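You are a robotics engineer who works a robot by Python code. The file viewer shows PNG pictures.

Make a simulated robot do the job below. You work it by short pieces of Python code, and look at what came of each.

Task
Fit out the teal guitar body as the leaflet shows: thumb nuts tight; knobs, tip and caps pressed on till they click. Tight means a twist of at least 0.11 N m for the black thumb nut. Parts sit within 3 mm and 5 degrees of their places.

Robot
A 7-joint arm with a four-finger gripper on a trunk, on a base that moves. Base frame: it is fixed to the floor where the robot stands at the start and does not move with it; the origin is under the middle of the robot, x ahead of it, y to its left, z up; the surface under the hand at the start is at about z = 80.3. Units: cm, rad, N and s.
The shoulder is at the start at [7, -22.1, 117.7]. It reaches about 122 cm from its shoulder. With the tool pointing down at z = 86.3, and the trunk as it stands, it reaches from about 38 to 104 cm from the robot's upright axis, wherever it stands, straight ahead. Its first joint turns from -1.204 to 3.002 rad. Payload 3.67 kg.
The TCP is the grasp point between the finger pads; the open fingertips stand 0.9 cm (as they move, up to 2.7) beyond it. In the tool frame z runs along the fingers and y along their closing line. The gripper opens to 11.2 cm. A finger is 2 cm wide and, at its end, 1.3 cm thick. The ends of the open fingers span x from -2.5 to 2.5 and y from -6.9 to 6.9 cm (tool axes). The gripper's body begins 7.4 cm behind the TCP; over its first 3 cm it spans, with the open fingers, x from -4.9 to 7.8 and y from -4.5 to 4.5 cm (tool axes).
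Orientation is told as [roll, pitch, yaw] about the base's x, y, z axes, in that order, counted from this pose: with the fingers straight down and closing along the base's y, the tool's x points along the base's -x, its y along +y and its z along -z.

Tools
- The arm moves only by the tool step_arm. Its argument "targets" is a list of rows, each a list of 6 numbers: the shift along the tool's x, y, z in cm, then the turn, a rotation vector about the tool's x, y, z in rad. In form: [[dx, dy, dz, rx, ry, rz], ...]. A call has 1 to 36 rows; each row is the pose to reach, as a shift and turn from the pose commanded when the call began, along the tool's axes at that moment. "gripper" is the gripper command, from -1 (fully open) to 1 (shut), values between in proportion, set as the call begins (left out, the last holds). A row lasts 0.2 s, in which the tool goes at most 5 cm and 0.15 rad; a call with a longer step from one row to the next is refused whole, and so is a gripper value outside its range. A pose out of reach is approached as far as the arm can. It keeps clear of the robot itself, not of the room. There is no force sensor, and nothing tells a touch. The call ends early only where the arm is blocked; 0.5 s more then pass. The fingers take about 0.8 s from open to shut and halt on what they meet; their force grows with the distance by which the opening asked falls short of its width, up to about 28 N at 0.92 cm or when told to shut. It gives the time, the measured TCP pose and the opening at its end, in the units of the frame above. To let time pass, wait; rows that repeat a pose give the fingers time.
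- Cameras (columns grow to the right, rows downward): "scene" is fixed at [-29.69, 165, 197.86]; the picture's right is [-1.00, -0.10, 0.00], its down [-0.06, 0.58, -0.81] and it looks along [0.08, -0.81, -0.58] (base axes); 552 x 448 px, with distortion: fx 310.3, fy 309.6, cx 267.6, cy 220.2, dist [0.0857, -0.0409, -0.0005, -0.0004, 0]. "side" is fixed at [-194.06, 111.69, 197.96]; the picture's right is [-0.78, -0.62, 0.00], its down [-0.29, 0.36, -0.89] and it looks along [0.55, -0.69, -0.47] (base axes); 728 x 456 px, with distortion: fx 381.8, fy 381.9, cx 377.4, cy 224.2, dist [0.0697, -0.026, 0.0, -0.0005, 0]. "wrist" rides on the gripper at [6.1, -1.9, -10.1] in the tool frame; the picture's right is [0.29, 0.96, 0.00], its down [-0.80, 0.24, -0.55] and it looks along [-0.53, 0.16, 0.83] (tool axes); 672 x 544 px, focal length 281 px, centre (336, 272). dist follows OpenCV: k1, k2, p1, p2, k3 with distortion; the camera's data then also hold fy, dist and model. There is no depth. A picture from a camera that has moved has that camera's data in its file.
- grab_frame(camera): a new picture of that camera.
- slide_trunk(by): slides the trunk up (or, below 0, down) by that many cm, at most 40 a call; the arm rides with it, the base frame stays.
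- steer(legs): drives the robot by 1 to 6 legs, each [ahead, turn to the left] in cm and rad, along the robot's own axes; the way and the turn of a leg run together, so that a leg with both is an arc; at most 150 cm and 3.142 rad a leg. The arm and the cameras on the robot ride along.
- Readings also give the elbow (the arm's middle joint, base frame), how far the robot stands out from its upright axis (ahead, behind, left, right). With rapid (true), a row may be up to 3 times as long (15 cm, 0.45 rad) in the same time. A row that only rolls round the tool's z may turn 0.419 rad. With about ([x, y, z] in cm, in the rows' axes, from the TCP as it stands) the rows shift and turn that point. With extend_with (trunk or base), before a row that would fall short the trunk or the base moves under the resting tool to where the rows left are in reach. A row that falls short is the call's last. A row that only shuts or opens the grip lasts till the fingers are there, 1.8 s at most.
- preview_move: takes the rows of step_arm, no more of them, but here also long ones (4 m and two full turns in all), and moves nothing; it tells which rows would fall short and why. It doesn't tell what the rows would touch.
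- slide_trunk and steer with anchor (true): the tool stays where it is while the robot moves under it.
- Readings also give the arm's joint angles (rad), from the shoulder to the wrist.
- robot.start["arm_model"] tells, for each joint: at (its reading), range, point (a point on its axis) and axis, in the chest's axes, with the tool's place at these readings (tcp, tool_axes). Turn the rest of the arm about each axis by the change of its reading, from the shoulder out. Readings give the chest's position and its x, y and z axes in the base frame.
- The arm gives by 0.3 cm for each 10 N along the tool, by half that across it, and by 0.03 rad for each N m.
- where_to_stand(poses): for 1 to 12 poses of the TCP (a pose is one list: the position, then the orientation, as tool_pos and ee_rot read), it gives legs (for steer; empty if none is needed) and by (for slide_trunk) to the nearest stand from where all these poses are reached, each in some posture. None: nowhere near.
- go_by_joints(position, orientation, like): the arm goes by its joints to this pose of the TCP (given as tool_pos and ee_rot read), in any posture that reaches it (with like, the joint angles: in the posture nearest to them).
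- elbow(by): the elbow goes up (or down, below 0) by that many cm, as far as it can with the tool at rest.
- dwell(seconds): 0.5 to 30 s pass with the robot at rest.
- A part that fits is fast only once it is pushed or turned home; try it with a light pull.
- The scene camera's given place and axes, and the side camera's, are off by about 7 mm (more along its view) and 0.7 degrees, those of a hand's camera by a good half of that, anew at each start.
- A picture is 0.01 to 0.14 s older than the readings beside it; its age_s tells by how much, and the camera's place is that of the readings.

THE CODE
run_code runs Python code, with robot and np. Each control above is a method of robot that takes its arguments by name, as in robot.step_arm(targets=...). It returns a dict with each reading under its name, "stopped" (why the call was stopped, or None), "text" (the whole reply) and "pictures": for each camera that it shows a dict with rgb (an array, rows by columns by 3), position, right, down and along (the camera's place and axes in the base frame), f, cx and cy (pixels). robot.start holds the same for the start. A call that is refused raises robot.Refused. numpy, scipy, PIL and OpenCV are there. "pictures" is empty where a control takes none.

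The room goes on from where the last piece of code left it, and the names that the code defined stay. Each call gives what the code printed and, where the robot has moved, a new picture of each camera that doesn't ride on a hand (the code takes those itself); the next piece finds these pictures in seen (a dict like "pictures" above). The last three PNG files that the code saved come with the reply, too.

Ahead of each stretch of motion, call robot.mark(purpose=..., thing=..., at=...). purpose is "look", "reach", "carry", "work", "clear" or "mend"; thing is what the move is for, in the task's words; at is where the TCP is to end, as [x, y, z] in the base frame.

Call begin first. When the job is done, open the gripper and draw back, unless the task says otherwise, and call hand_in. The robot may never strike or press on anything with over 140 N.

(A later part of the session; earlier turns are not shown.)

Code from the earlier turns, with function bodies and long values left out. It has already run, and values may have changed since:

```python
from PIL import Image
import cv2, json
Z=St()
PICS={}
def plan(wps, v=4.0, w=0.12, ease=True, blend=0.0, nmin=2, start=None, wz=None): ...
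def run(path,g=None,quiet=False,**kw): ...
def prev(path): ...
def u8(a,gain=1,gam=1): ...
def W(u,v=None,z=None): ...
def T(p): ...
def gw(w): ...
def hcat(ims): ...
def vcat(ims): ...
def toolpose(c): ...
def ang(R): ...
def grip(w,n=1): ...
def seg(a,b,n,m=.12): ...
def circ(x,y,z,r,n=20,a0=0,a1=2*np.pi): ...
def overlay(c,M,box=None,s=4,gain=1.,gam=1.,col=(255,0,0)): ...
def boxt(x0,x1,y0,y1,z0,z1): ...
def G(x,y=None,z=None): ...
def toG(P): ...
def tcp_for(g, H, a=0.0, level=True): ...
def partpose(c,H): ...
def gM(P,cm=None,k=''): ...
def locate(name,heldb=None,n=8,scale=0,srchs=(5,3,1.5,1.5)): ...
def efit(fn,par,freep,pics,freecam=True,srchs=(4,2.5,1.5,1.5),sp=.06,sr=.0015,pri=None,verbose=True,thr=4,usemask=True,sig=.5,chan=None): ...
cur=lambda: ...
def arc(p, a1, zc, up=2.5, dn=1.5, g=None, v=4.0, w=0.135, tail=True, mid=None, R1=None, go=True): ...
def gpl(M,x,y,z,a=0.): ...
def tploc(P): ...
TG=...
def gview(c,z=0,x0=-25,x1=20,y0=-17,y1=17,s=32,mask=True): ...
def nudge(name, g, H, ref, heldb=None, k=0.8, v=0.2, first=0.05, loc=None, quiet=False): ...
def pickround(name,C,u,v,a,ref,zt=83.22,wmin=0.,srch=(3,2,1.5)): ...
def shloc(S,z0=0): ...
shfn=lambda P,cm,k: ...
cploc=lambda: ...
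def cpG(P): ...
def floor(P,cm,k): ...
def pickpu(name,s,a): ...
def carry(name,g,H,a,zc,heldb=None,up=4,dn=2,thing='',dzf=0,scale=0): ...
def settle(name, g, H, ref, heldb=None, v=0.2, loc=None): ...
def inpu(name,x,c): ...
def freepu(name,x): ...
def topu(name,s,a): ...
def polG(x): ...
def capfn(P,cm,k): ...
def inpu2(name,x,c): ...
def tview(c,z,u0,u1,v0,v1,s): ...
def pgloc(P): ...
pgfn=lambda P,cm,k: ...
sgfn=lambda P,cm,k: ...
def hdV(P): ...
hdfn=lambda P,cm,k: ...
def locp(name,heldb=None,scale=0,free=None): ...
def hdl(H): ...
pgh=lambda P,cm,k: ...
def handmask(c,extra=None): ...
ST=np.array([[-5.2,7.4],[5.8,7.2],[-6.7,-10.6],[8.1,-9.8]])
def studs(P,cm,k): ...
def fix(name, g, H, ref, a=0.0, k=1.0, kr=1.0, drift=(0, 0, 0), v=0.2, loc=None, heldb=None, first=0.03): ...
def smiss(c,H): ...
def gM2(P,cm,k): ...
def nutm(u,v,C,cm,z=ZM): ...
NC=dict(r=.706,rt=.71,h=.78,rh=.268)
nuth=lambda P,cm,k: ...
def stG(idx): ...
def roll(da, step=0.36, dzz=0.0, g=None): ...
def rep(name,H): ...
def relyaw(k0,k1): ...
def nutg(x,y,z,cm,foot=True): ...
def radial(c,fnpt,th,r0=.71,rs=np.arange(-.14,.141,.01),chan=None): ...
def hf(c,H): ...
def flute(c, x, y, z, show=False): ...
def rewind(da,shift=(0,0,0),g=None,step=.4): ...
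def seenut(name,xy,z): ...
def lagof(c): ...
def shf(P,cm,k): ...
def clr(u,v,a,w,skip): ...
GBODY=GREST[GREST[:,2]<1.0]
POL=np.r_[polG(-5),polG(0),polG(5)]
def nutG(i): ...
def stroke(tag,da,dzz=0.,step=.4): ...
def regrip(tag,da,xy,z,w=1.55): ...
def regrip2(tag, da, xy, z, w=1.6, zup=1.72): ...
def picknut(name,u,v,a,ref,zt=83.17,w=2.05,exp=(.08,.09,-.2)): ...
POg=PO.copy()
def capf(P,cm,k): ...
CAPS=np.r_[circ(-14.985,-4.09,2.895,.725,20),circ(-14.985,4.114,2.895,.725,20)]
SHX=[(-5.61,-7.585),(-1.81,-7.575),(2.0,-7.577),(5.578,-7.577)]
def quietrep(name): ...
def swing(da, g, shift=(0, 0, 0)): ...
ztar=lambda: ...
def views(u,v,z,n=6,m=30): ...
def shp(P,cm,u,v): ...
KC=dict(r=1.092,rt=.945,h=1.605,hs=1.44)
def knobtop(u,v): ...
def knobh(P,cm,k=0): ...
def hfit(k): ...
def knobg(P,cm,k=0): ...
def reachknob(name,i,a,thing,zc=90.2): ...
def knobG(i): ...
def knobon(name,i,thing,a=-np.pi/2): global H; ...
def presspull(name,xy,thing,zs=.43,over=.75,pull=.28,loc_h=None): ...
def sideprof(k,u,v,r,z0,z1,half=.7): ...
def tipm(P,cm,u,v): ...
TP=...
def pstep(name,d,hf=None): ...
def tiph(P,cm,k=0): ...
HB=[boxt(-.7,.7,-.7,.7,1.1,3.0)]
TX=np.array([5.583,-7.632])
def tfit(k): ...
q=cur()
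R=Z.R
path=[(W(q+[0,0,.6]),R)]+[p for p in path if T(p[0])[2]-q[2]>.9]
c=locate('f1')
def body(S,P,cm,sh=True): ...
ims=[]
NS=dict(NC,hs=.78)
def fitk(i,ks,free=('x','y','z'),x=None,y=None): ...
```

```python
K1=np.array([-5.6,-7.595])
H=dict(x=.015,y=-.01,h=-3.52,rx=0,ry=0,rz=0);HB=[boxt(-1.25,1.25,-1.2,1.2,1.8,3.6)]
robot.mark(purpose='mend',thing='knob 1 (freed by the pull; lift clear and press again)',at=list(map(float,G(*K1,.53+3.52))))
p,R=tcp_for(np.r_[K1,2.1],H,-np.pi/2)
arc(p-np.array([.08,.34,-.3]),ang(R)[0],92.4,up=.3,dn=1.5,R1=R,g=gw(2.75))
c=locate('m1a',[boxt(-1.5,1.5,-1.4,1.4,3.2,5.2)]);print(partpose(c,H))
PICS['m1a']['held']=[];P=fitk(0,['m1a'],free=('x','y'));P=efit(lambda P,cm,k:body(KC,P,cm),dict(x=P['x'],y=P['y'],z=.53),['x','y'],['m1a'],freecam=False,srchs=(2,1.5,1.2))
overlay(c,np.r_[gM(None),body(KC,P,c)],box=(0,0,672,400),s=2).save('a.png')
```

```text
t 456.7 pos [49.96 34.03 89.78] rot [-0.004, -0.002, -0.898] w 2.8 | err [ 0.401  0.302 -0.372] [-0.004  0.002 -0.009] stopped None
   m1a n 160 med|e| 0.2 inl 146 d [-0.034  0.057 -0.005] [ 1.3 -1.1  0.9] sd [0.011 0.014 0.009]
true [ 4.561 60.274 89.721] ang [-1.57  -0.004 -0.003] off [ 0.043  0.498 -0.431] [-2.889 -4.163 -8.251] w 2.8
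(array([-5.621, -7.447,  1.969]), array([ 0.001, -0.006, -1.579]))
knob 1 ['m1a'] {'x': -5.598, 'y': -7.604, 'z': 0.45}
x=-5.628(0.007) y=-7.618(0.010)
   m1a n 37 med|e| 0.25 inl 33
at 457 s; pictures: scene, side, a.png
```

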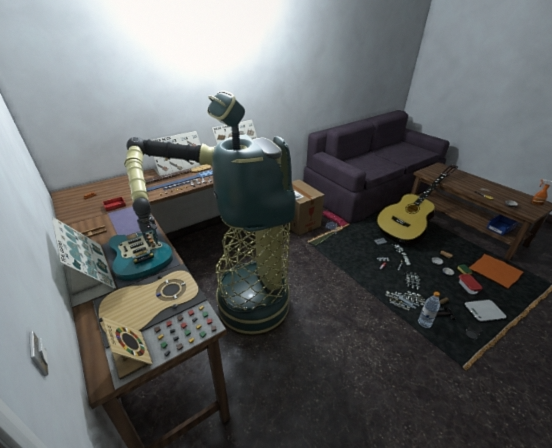

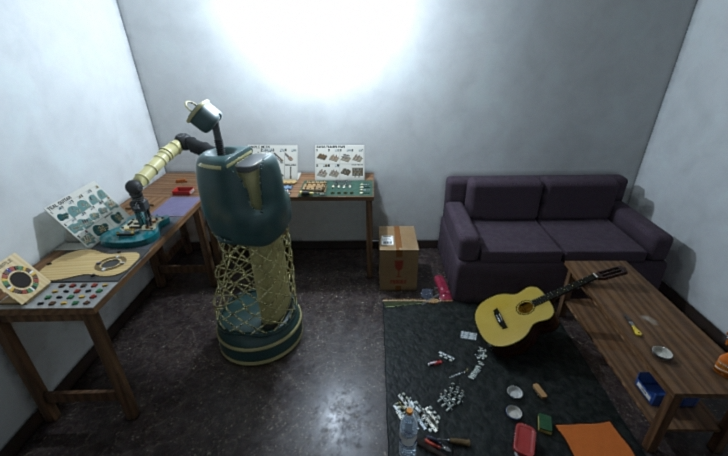

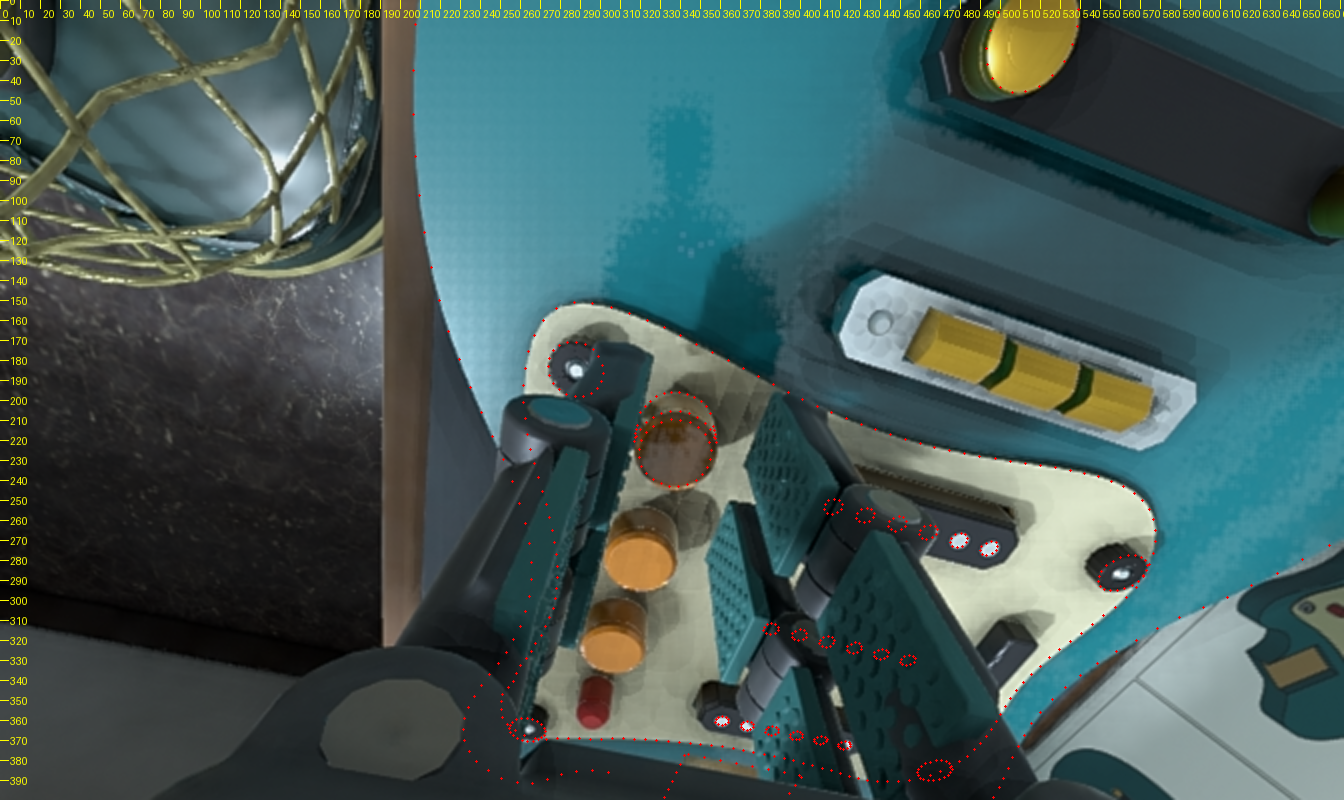

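```python
K1=np.array([-5.615,-7.605])
c=nudge('m1b',np.r_[K1,.5],H,PICS['m1a'],heldb=HB,k=.7,v=.35)
q=partpose(c,H)[0]
if np.linalg.norm(q[:2]-K1)<.16 and .42<q[2]<.72:
    grip(0.);c=locate('m1c',HB);H['h']=.53-toG(toolpose(c)[0])[2];Q=hfit('m1c');H['y']=Q['y'];print(H,partpose(c,H)[0])
    c=nudge('m1d',np.r_[K1,1.66],H,PICS['m1c'],heldb=HB,k=.4,v=.28);hfit('m1d')
overlay(c,knobh(H,c),box=(300,190,385,275),s=7,gain=1.3,gam=.8).save('a.png')
```

```text
m1b n 151 med|e| 0.22 inl 138 d [ 0.049  0.029 -0.005] [ 0.8 -0.3  0. ] sd [0.01  0.018 0.009]
true [ 4.646 60.247 88.326] ang [-1.57  -0.003 -0.003] off [ 0.122  0.58  -0.357] [-2.685 -2.764 -7.961] w 2.8
  part [-5.542 -7.475  0.574] [ 0.    -0.004 -1.579] miss [0.073 0.13  0.074]
t 459.0 pos [49.84 33.85 88.24] rot [0.003, -0.006, -0.898] w 1.9 | err [ 0.364  0.195 -0.443] [-0.003 -0.006 -0.009] stopped None
   m1c n 168 med|e| 0.21 inl 151 d [-0.03   0.06   0.072] [1.1 0.4 0. ] sd [0.009 0.017 0.008]
true [ 4.617 60.151 88.303] ang [-1.57  -0.007  0.004] off [ 0.094  0.485 -0.38 ] [ 4.484 -7.335 -8.059] w 1.9
  hold 0.021 -0.062 offz -0.38 w 1.9
{'x': 0.015, 'y': -0.06235710226099183, 'h': np.float64(-3.5408886971792564), 'rx': 0, 'ry': 0, 'rz': 0} [-5.607 -7.544  0.53 ]
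   m1d n 169 med|e| 0.25 inl 158 d [-0.018  0.01  -0.076] [ 0.1 -1.1  0.7] sd [0.011 0.016 0.009]
true [ 4.587 60.165 89.327] ang [-1.569 -0.007  0.004] off [ 0.066  0.523 -0.486] [ 4.313 -7.156 -7.427] w 1.9
  part [-5.638 -7.531  1.554] [ 0.009 -0.002 -1.578] miss [-0.023  0.074 -0.106]
  hold 0.017 -0.062 offz -0.486 w 1.9
at 461 s; pictures: scene, side, a.png
```

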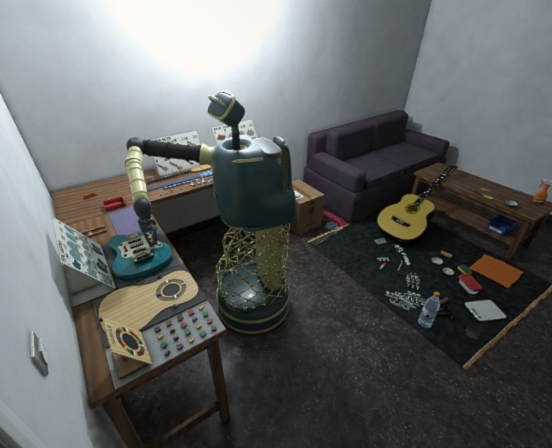

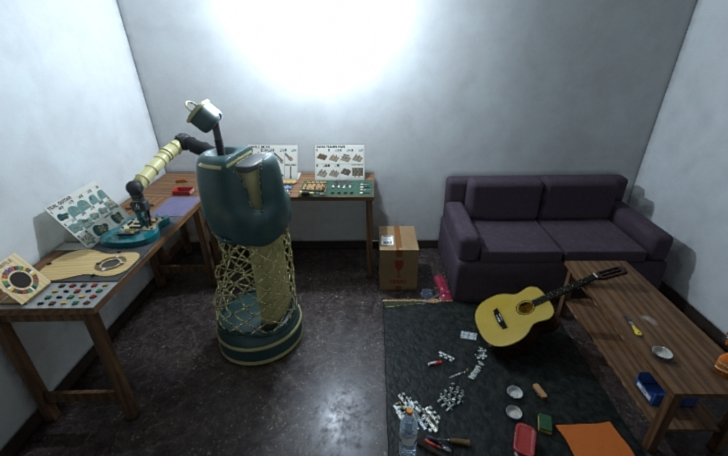

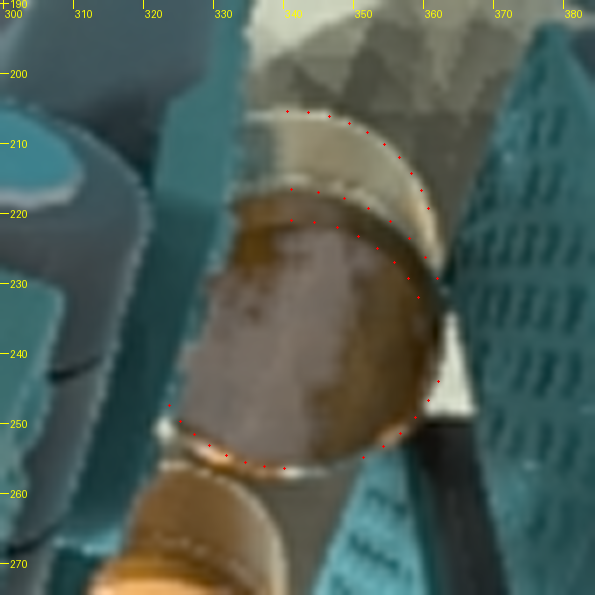

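```python
K1=np.array([-5.61,-7.57])
robot.mark(purpose='work',thing='knob 1 (press on)',at=list(map(float,G(*K1,.42-H['h']))))
c=nudge('m1e',np.r_[K1,.62],H,PICS['m1d'],heldb=HB,k=.8,v=.2,first=.03);hfit('m1e')
q=partpose(c,H)[0]
if q[2]<1.0:
    c=pstep('m1p0',.44-q[2])
    for i,d in enumerate((-.14,-.16,-.2)): c=pstep(f'm1p{i+1}',d)
```

```text
m1e n 162 med|e| 0.22 inl 148 d [ 0.042 -0.017  0.087] [-0.6  0.  -0.1] sd [0.01  0.018 0.009]
true [ 4.61  60.049 88.53 ] ang [-1.57  -0.007  0.005] off [ 0.066  0.438 -0.349] [ 4.876 -6.833 -7.956] w 1.9
  part [-5.617 -7.645  0.757] [ 0.009 -0.002 -1.579] miss [-0.007 -0.075  0.137]
  hold 0.02 -0.068 offz -0.349 w 1.9
m1p0 part [-5.614 -7.626  0.419] offz -0.37 ~N -2.3 hold 0.019 -0.063 w 1.9
m1p1 part [-5.616 -7.629  0.401] offz -0.248 ~N 1.7 hold 0.021 -0.063 w 1.9
m1p2 part [-5.617 -7.626  0.4  ] offz -0.089 ~N 7.0 hold 0.017 -0.063 w 1.9
m1p3 part [-5.627 -7.622  0.402] offz 0.113 ~N 13.8 hold 0.02 -0.062 w 1.9
at 464 s; pictures: scene, side
```

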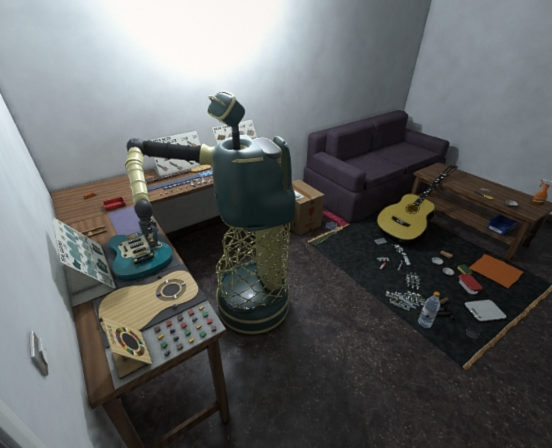

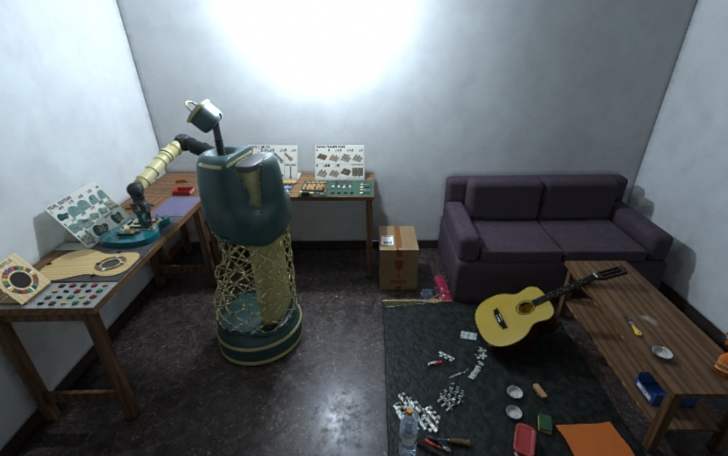

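```python
robot.mark(purpose='work',thing='knob 1 (light pull check)',at=list(map(float,G(*K1,.42-H['h']))))
p0=Z.p.copy();run([(p0+[0,0,d],Z.R) for d in(.25,.44,.55)],quiet=True)
c=pstep('m1q',.1)
```

```text
m1q part [-5.651 -7.641  0.439] offz -0.501 ~N -6.7 hold 0.025 -0.06 w 1.9
at 465 s; pictures: scene, side
```

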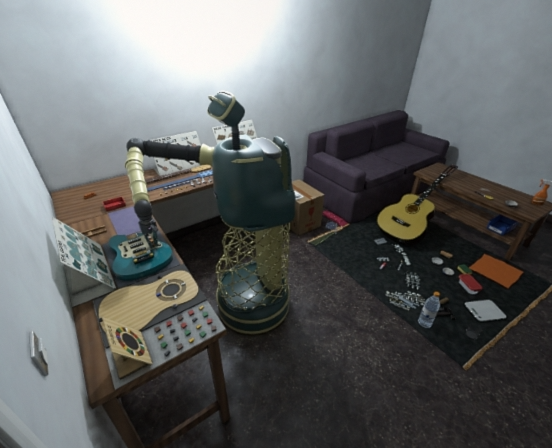

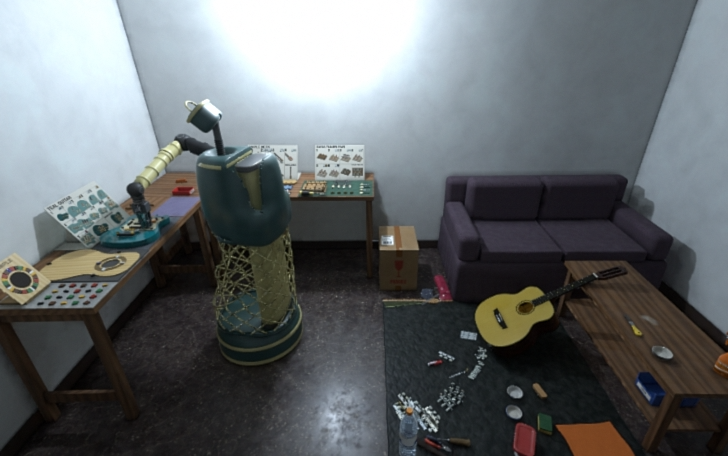

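```python
robot.mark(purpose='clear',thing='knob 1',at=list(map(float,G(-10,0,10))))
run([(Z.p+[0,0,-.13],Z.R)],quiet=True)
grip(2.6);c=locate('m1r',HB);print('moved on release',relyaw('m1q','m1r'))
q=cur();R=Z.R
path=plan([(W(q+[0,0,3.0]),R),(W(q+[-1.5,2.5,5.2]),R),(W(q+[-4.5,7.5,6.2]),R)],v=2.2,blend=.6)
path=[(W(q+[0,0,.6]),R)]+[p for p in path if T(p[0])[2]-q[2]>.9]
print(np.round([T(p[0])-q for p in path],1))
run(path)
c=locate('f2')
Image.fromarray(u8(cv2.resize(c['f32'].astype(np.float32),None,fx=2,fy=2,interpolation=cv2.INTER_CUBIC),1,1)).save('a.png')
```

```text
t 466.5 pos [49.62 33.75 88.24] rot [0.007, -0.002, -0.891] w 2.62 | err [ 0.175  0.145 -0.342] [ 0.003 -0.007 -0.002] stopped None
   m1r n 154 med|e| 0.21 inl 139 d [-0.042  0.047 -0.042] [0.4 0.4 0.7] sd [0.009 0.017 0.008]
true [ 4.544 59.961 88.205] ang [-1.563 -0.002  0.008] off [ 0.     0.351 -0.377] [ 7.518 -1.538 -0.89 ] w 2.62
moved on release (array([-0.05 , -0.09 , -0.006]), array([2.3, 0.4, 8.7]))
[[ 0.   0.   0.6]
 [ 0.   0.   0.9]
 [-0.1  0.2  2.7]
 [-0.7  1.2  4. ]
 [-1.5  2.5  5. ]
 [-2.4  4.   5.5]
 [-3.4  5.6  5.8]
 [-4.1  6.9  6.1]
 [-4.5  7.5  6.2]]
t 468.7 pos [52.93 41.92 94.4 ] rot [0.003, -0.002, -0.891] w 2.62 | err [ 0.425  0.121 -0.382] [ 0.    -0.004 -0.002] stopped None
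   f2 n 292 med|e| 0.13 inl 280 d [ 0.023  0.08  -0.023] [ 1.6 -0.4  0.5] sd [0.014 0.013 0.009]
true [ 0.151 67.623 94.436] ang [-1.562 -0.003  0.005] off [ 0.107  0.512 -0.347] [ 4.564 -3.254 -0.295] w 2.62
at 469 s; pictures: scene, side, a.png
```

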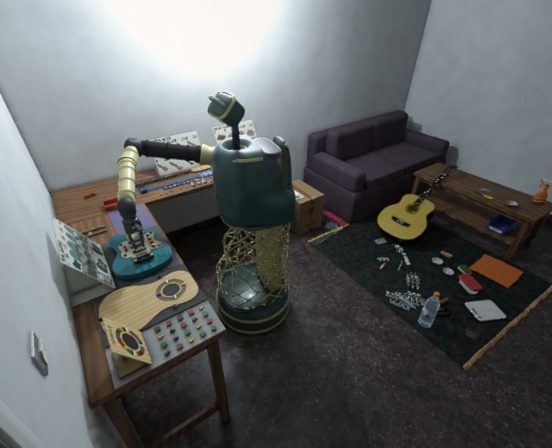

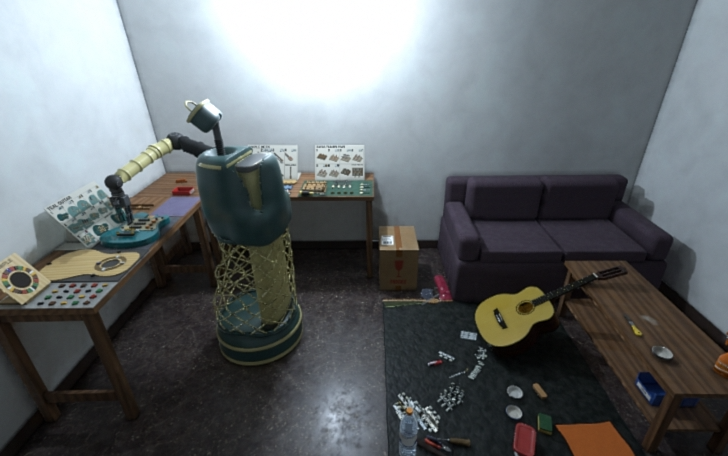

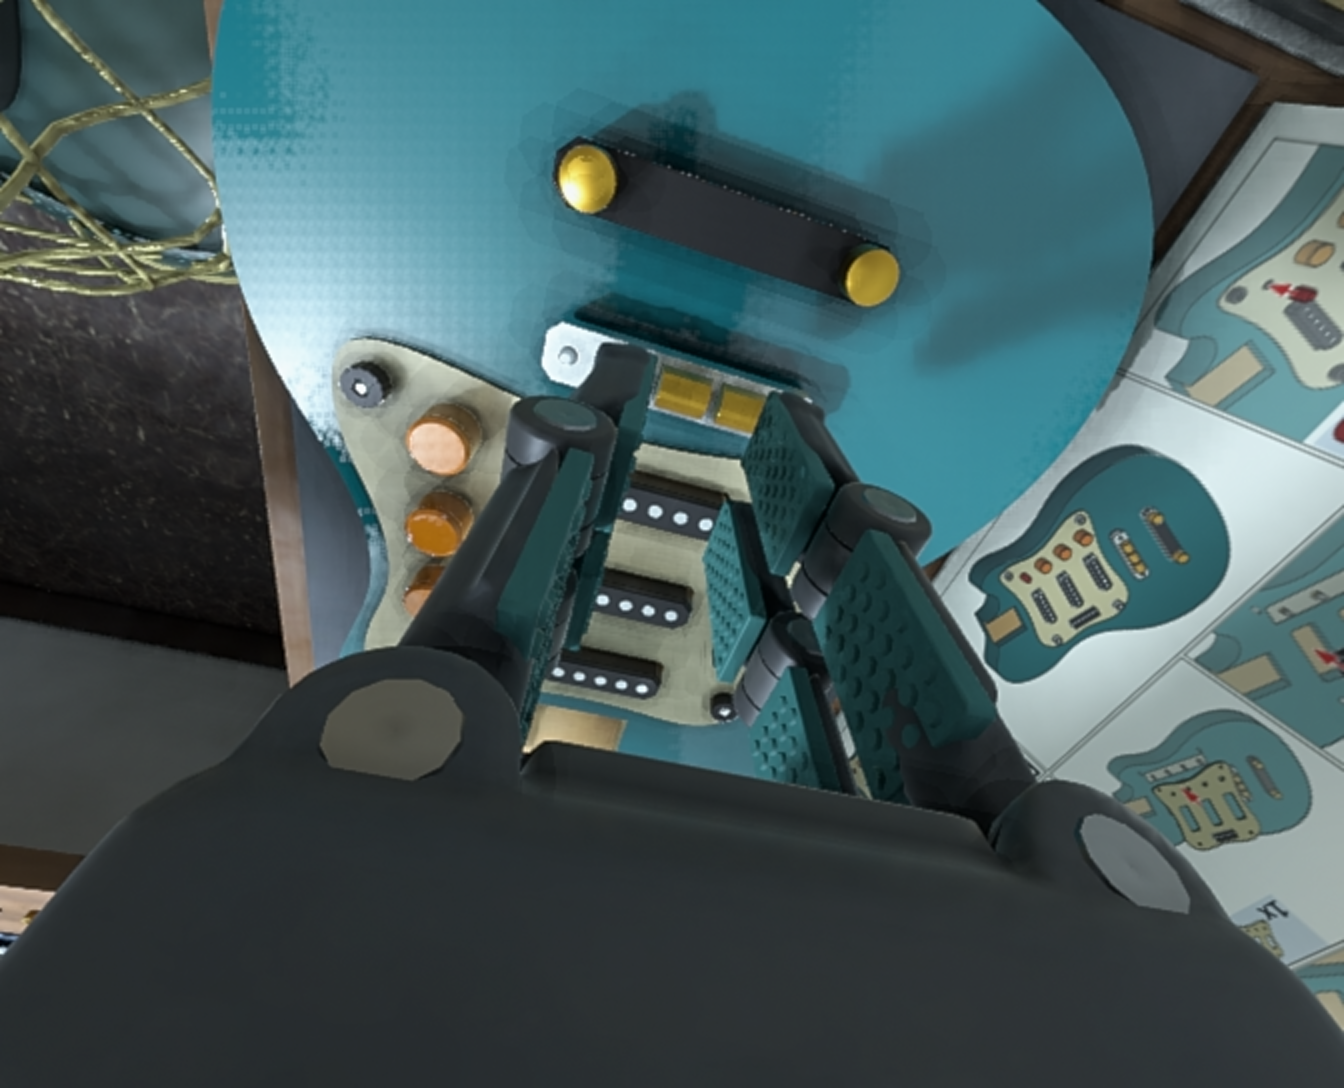

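```python
XS=[0,3.8,7.6,11.2]
def rowm(P,cm,k=0,idx=(0,1,2,3)):
    return np.concatenate([body(KC if i<3 else TP,dict(x=P['x']+XS[i],y=P['y']+P['s']*XS[i],z=P[f'z{i}']),cm,i<3) for i in idx])
for k in('m1a','m1r','f2'): PICS[k]['held']=[]
P0=dict(x=-5.61,y=-7.59,s=0.,z0=.45,z1=.42,z2=.42,z3=.42)
print('before');Pa=efit(rowm,P0,list(P0),['m1a','f1','t1s'],freecam=False,srchs=(2.5,1.5,1.2),pri=dict(s=.01))
print('after');Pb=efit(rowm,P0,list(P0),['m1r','f2'],freecam=False,srchs=(2.5,1.5,1.2),pri=dict(s=.01,x=.04))
for k in('m1a','m1r','f2'):
    P=efit(rowm,dict(P0,x=-5.62),['y','s','z0','z1','z2','z3'],[k],freecam=False,srchs=(2.5,1.5,1.2),pri=dict(s=.01))
hcat([overlay(PICS['m1r'],rowm(Pb,PICS['m1r']),s=4),overlay(PICS['f2'],rowm(Pb,PICS['f2']),s=5)]).save('a.png')
print('caps')
CS=dict(r=.728,rt=.722,h=1.033,hs=1.0)
for y,ks in((-4.1,['n4d','n4f','n4g','k1d','k1l','t1d','t1s','f2','m1a','n2n']),(4.1,['n2d','n2f','n2o','n2n','n4d','f2','n1i'])):
    P=efit(lambda P,cm,k:body(CS,P,cm,False)[:24],dict(x=-15,y=y,z=1.86),['x','y','z'],ks,freecam=False,srchs=(2.5,1.5,1.2),verbose=False);print({k:round(v,3) for k,v in P.items()},'tailpiece top',TG['z'])
```

```text
before
x=-5.631(0.003) y=-7.593(0.004) s=0.003(0.001) z0=0.533(0.006) z1=0.408(0.006) z2=0.416(0.007) z3=0.419(0.009)
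   m1a n 170 med|e| 0.3 inl 147
   f1 n 181 med|e| 0.23 inl 171
   t1s n 141 med|e| 0.25 inl 134
after
x=-5.640(0.009) y=-7.649(0.005) s=0.006(0.001) z0=0.401(0.021) z1=0.408(0.016) z2=0.390(0.012) z3=0.409(0.027)
   m1r n 150 med|e| 0.38 inl 133
   f2 n 127 med|e| 0.26 inl 113
y=-7.608(0.009) s=0.002(0.001) z0=0.506(0.019) z1=0.390(0.015) z2=0.404(0.011) z3=0.395(0.011)
   m1a n 165 med|e| 0.27 inl 151
y=-7.643(0.008) s=0.003(0.001) z0=0.312(0.017) z1=0.389(0.013) z2=0.370(0.010) z3=0.413(0.024)
   m1r n 148 med|e| 0.31 inl 123
y=-7.653(0.008) s=0.009(0.002) z0=0.394(0.018) z1=0.383(0.017) z2=0.396(0.021) z3=0.077(0.054)
   f2 n 127 med|e| 0.24 inl 112
caps
{'x': -14.985, 'y': -4.082, 'z': 1.863} tailpiece top 1.8587316721820135
{'x': -14.988, 'y': 4.111, 'z': 1.855} tailpiece top 1.8587316721820135
at 469 s; pictures: a.png
```

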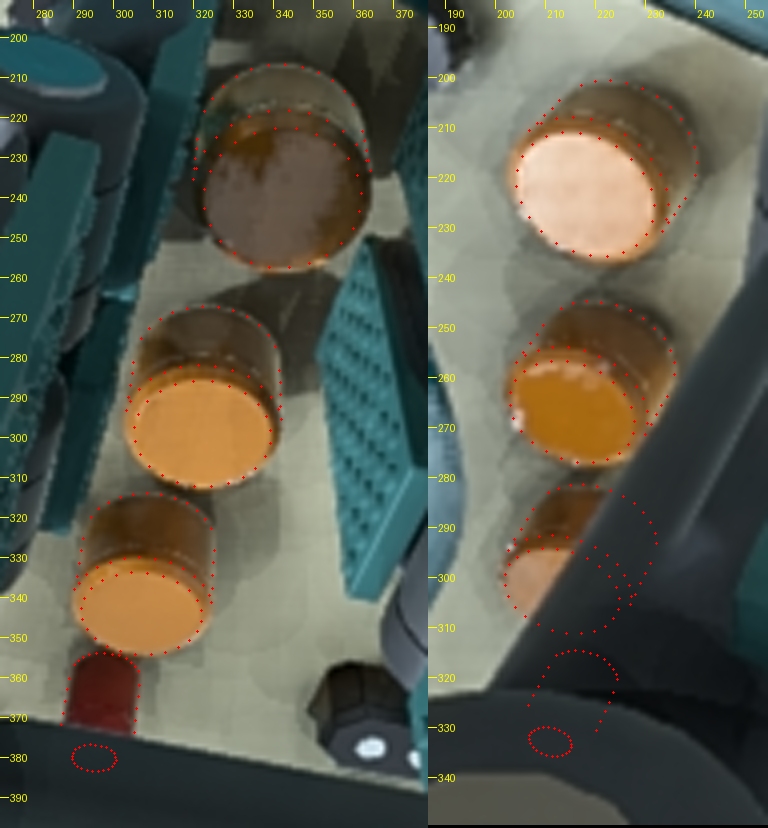

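```python
q=cur();tg=q+[-3,-9,12]
robot.mark(purpose='clear',thing='guitar (hands clear)',at=list(map(float,W(tg))))
path=plan([(W(tg),Z.R)],v=3.2);prev(path)
run(path,g=-1.)
c=locate('f3')
im,m=gview(c,1.0,-26,20,-18,18,28);
Image.fromarray(u8(cv2.resize(c['f32'].astype(np.float32),None,fx=2,fy=2,interpolation=cv2.INTER_CUBIC),1,1)).save('a.png')
```

```text
every row is in reach
t 470.5 pos [ 43.95  38.81 106.26] rot [0.001, -0.003, -0.894] w 11.21 | err [ 0.353  0.276 -0.522] [-0.002 -0.003 -0.005] stopped None
   f3 n 551 med|e| 0.15 inl 534 d [-0.007  0.019  0.071] [ 0.5 -1.2  0.8] sd [0.024 0.028 0.019]
true [ -2.934  58.605 106.437] ang [-1.567 -0.003  0.001] off [ 0.022  0.494 -0.345] [ 1.249 -3.287 -4.853] w 11.21
at 471 s; pictures: scene, side, a.png
```

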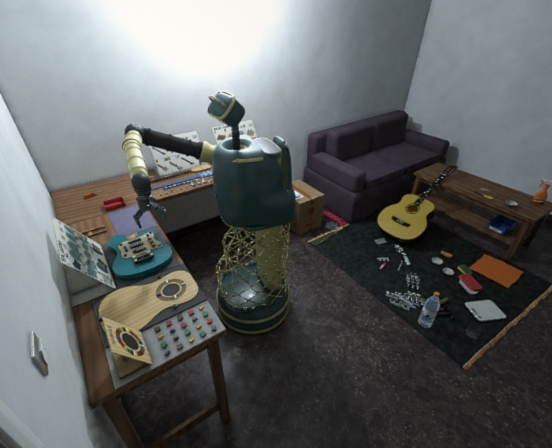

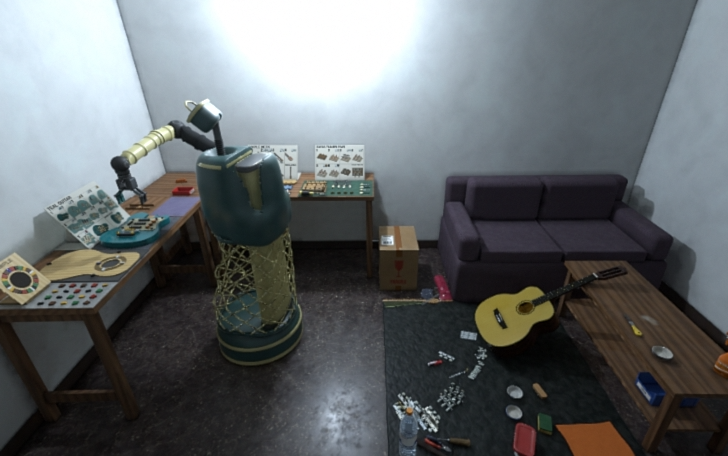

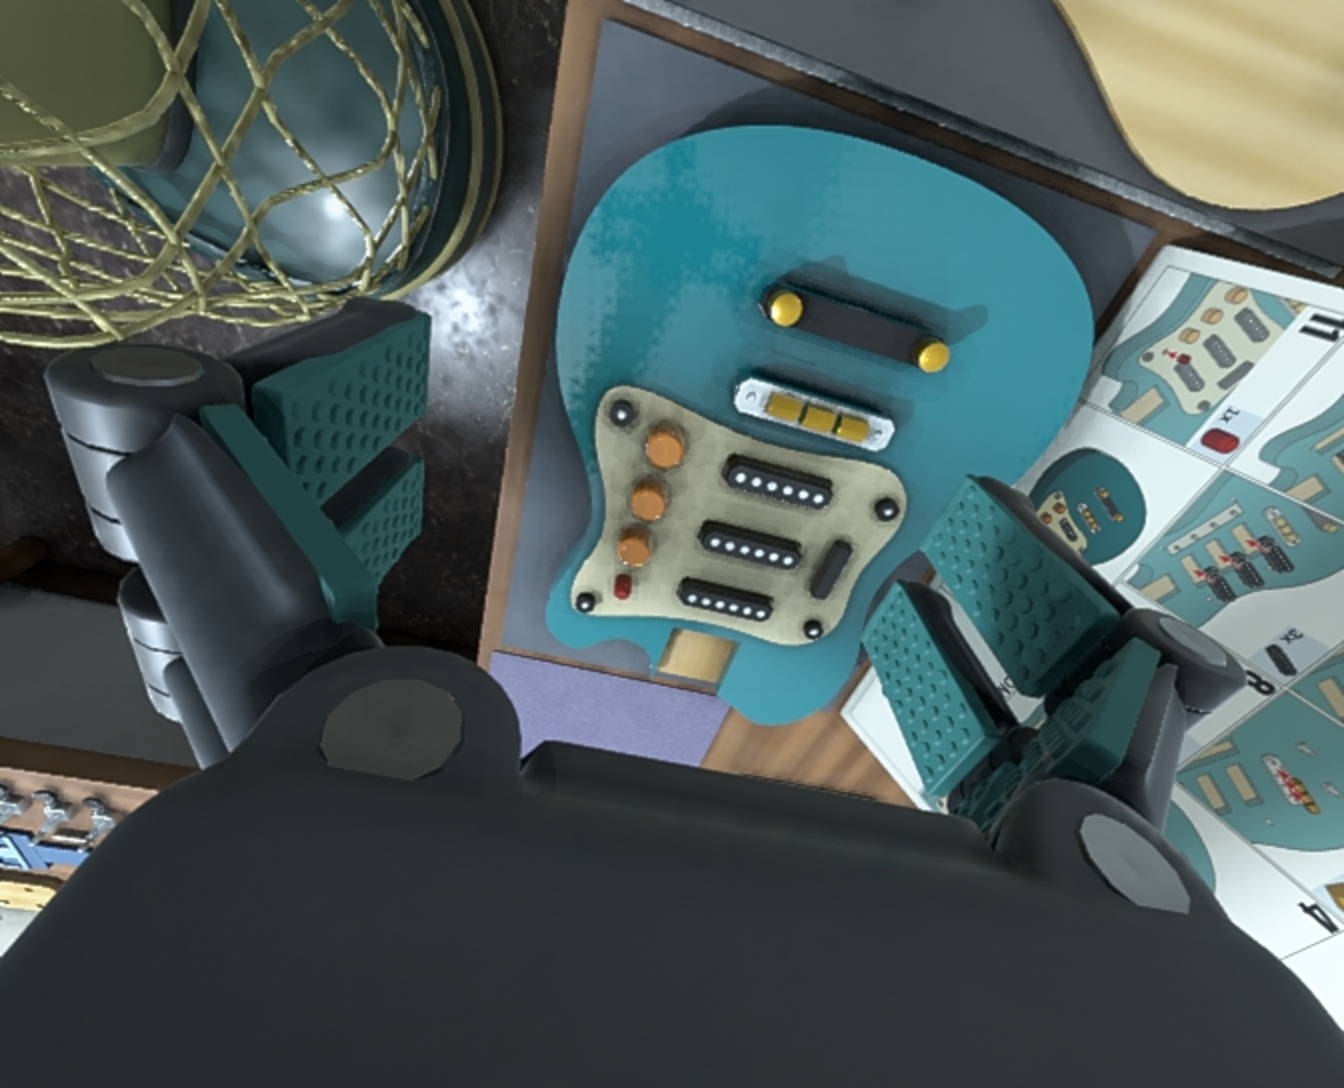

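Request:
hand_in()

```text
Handed in.
```

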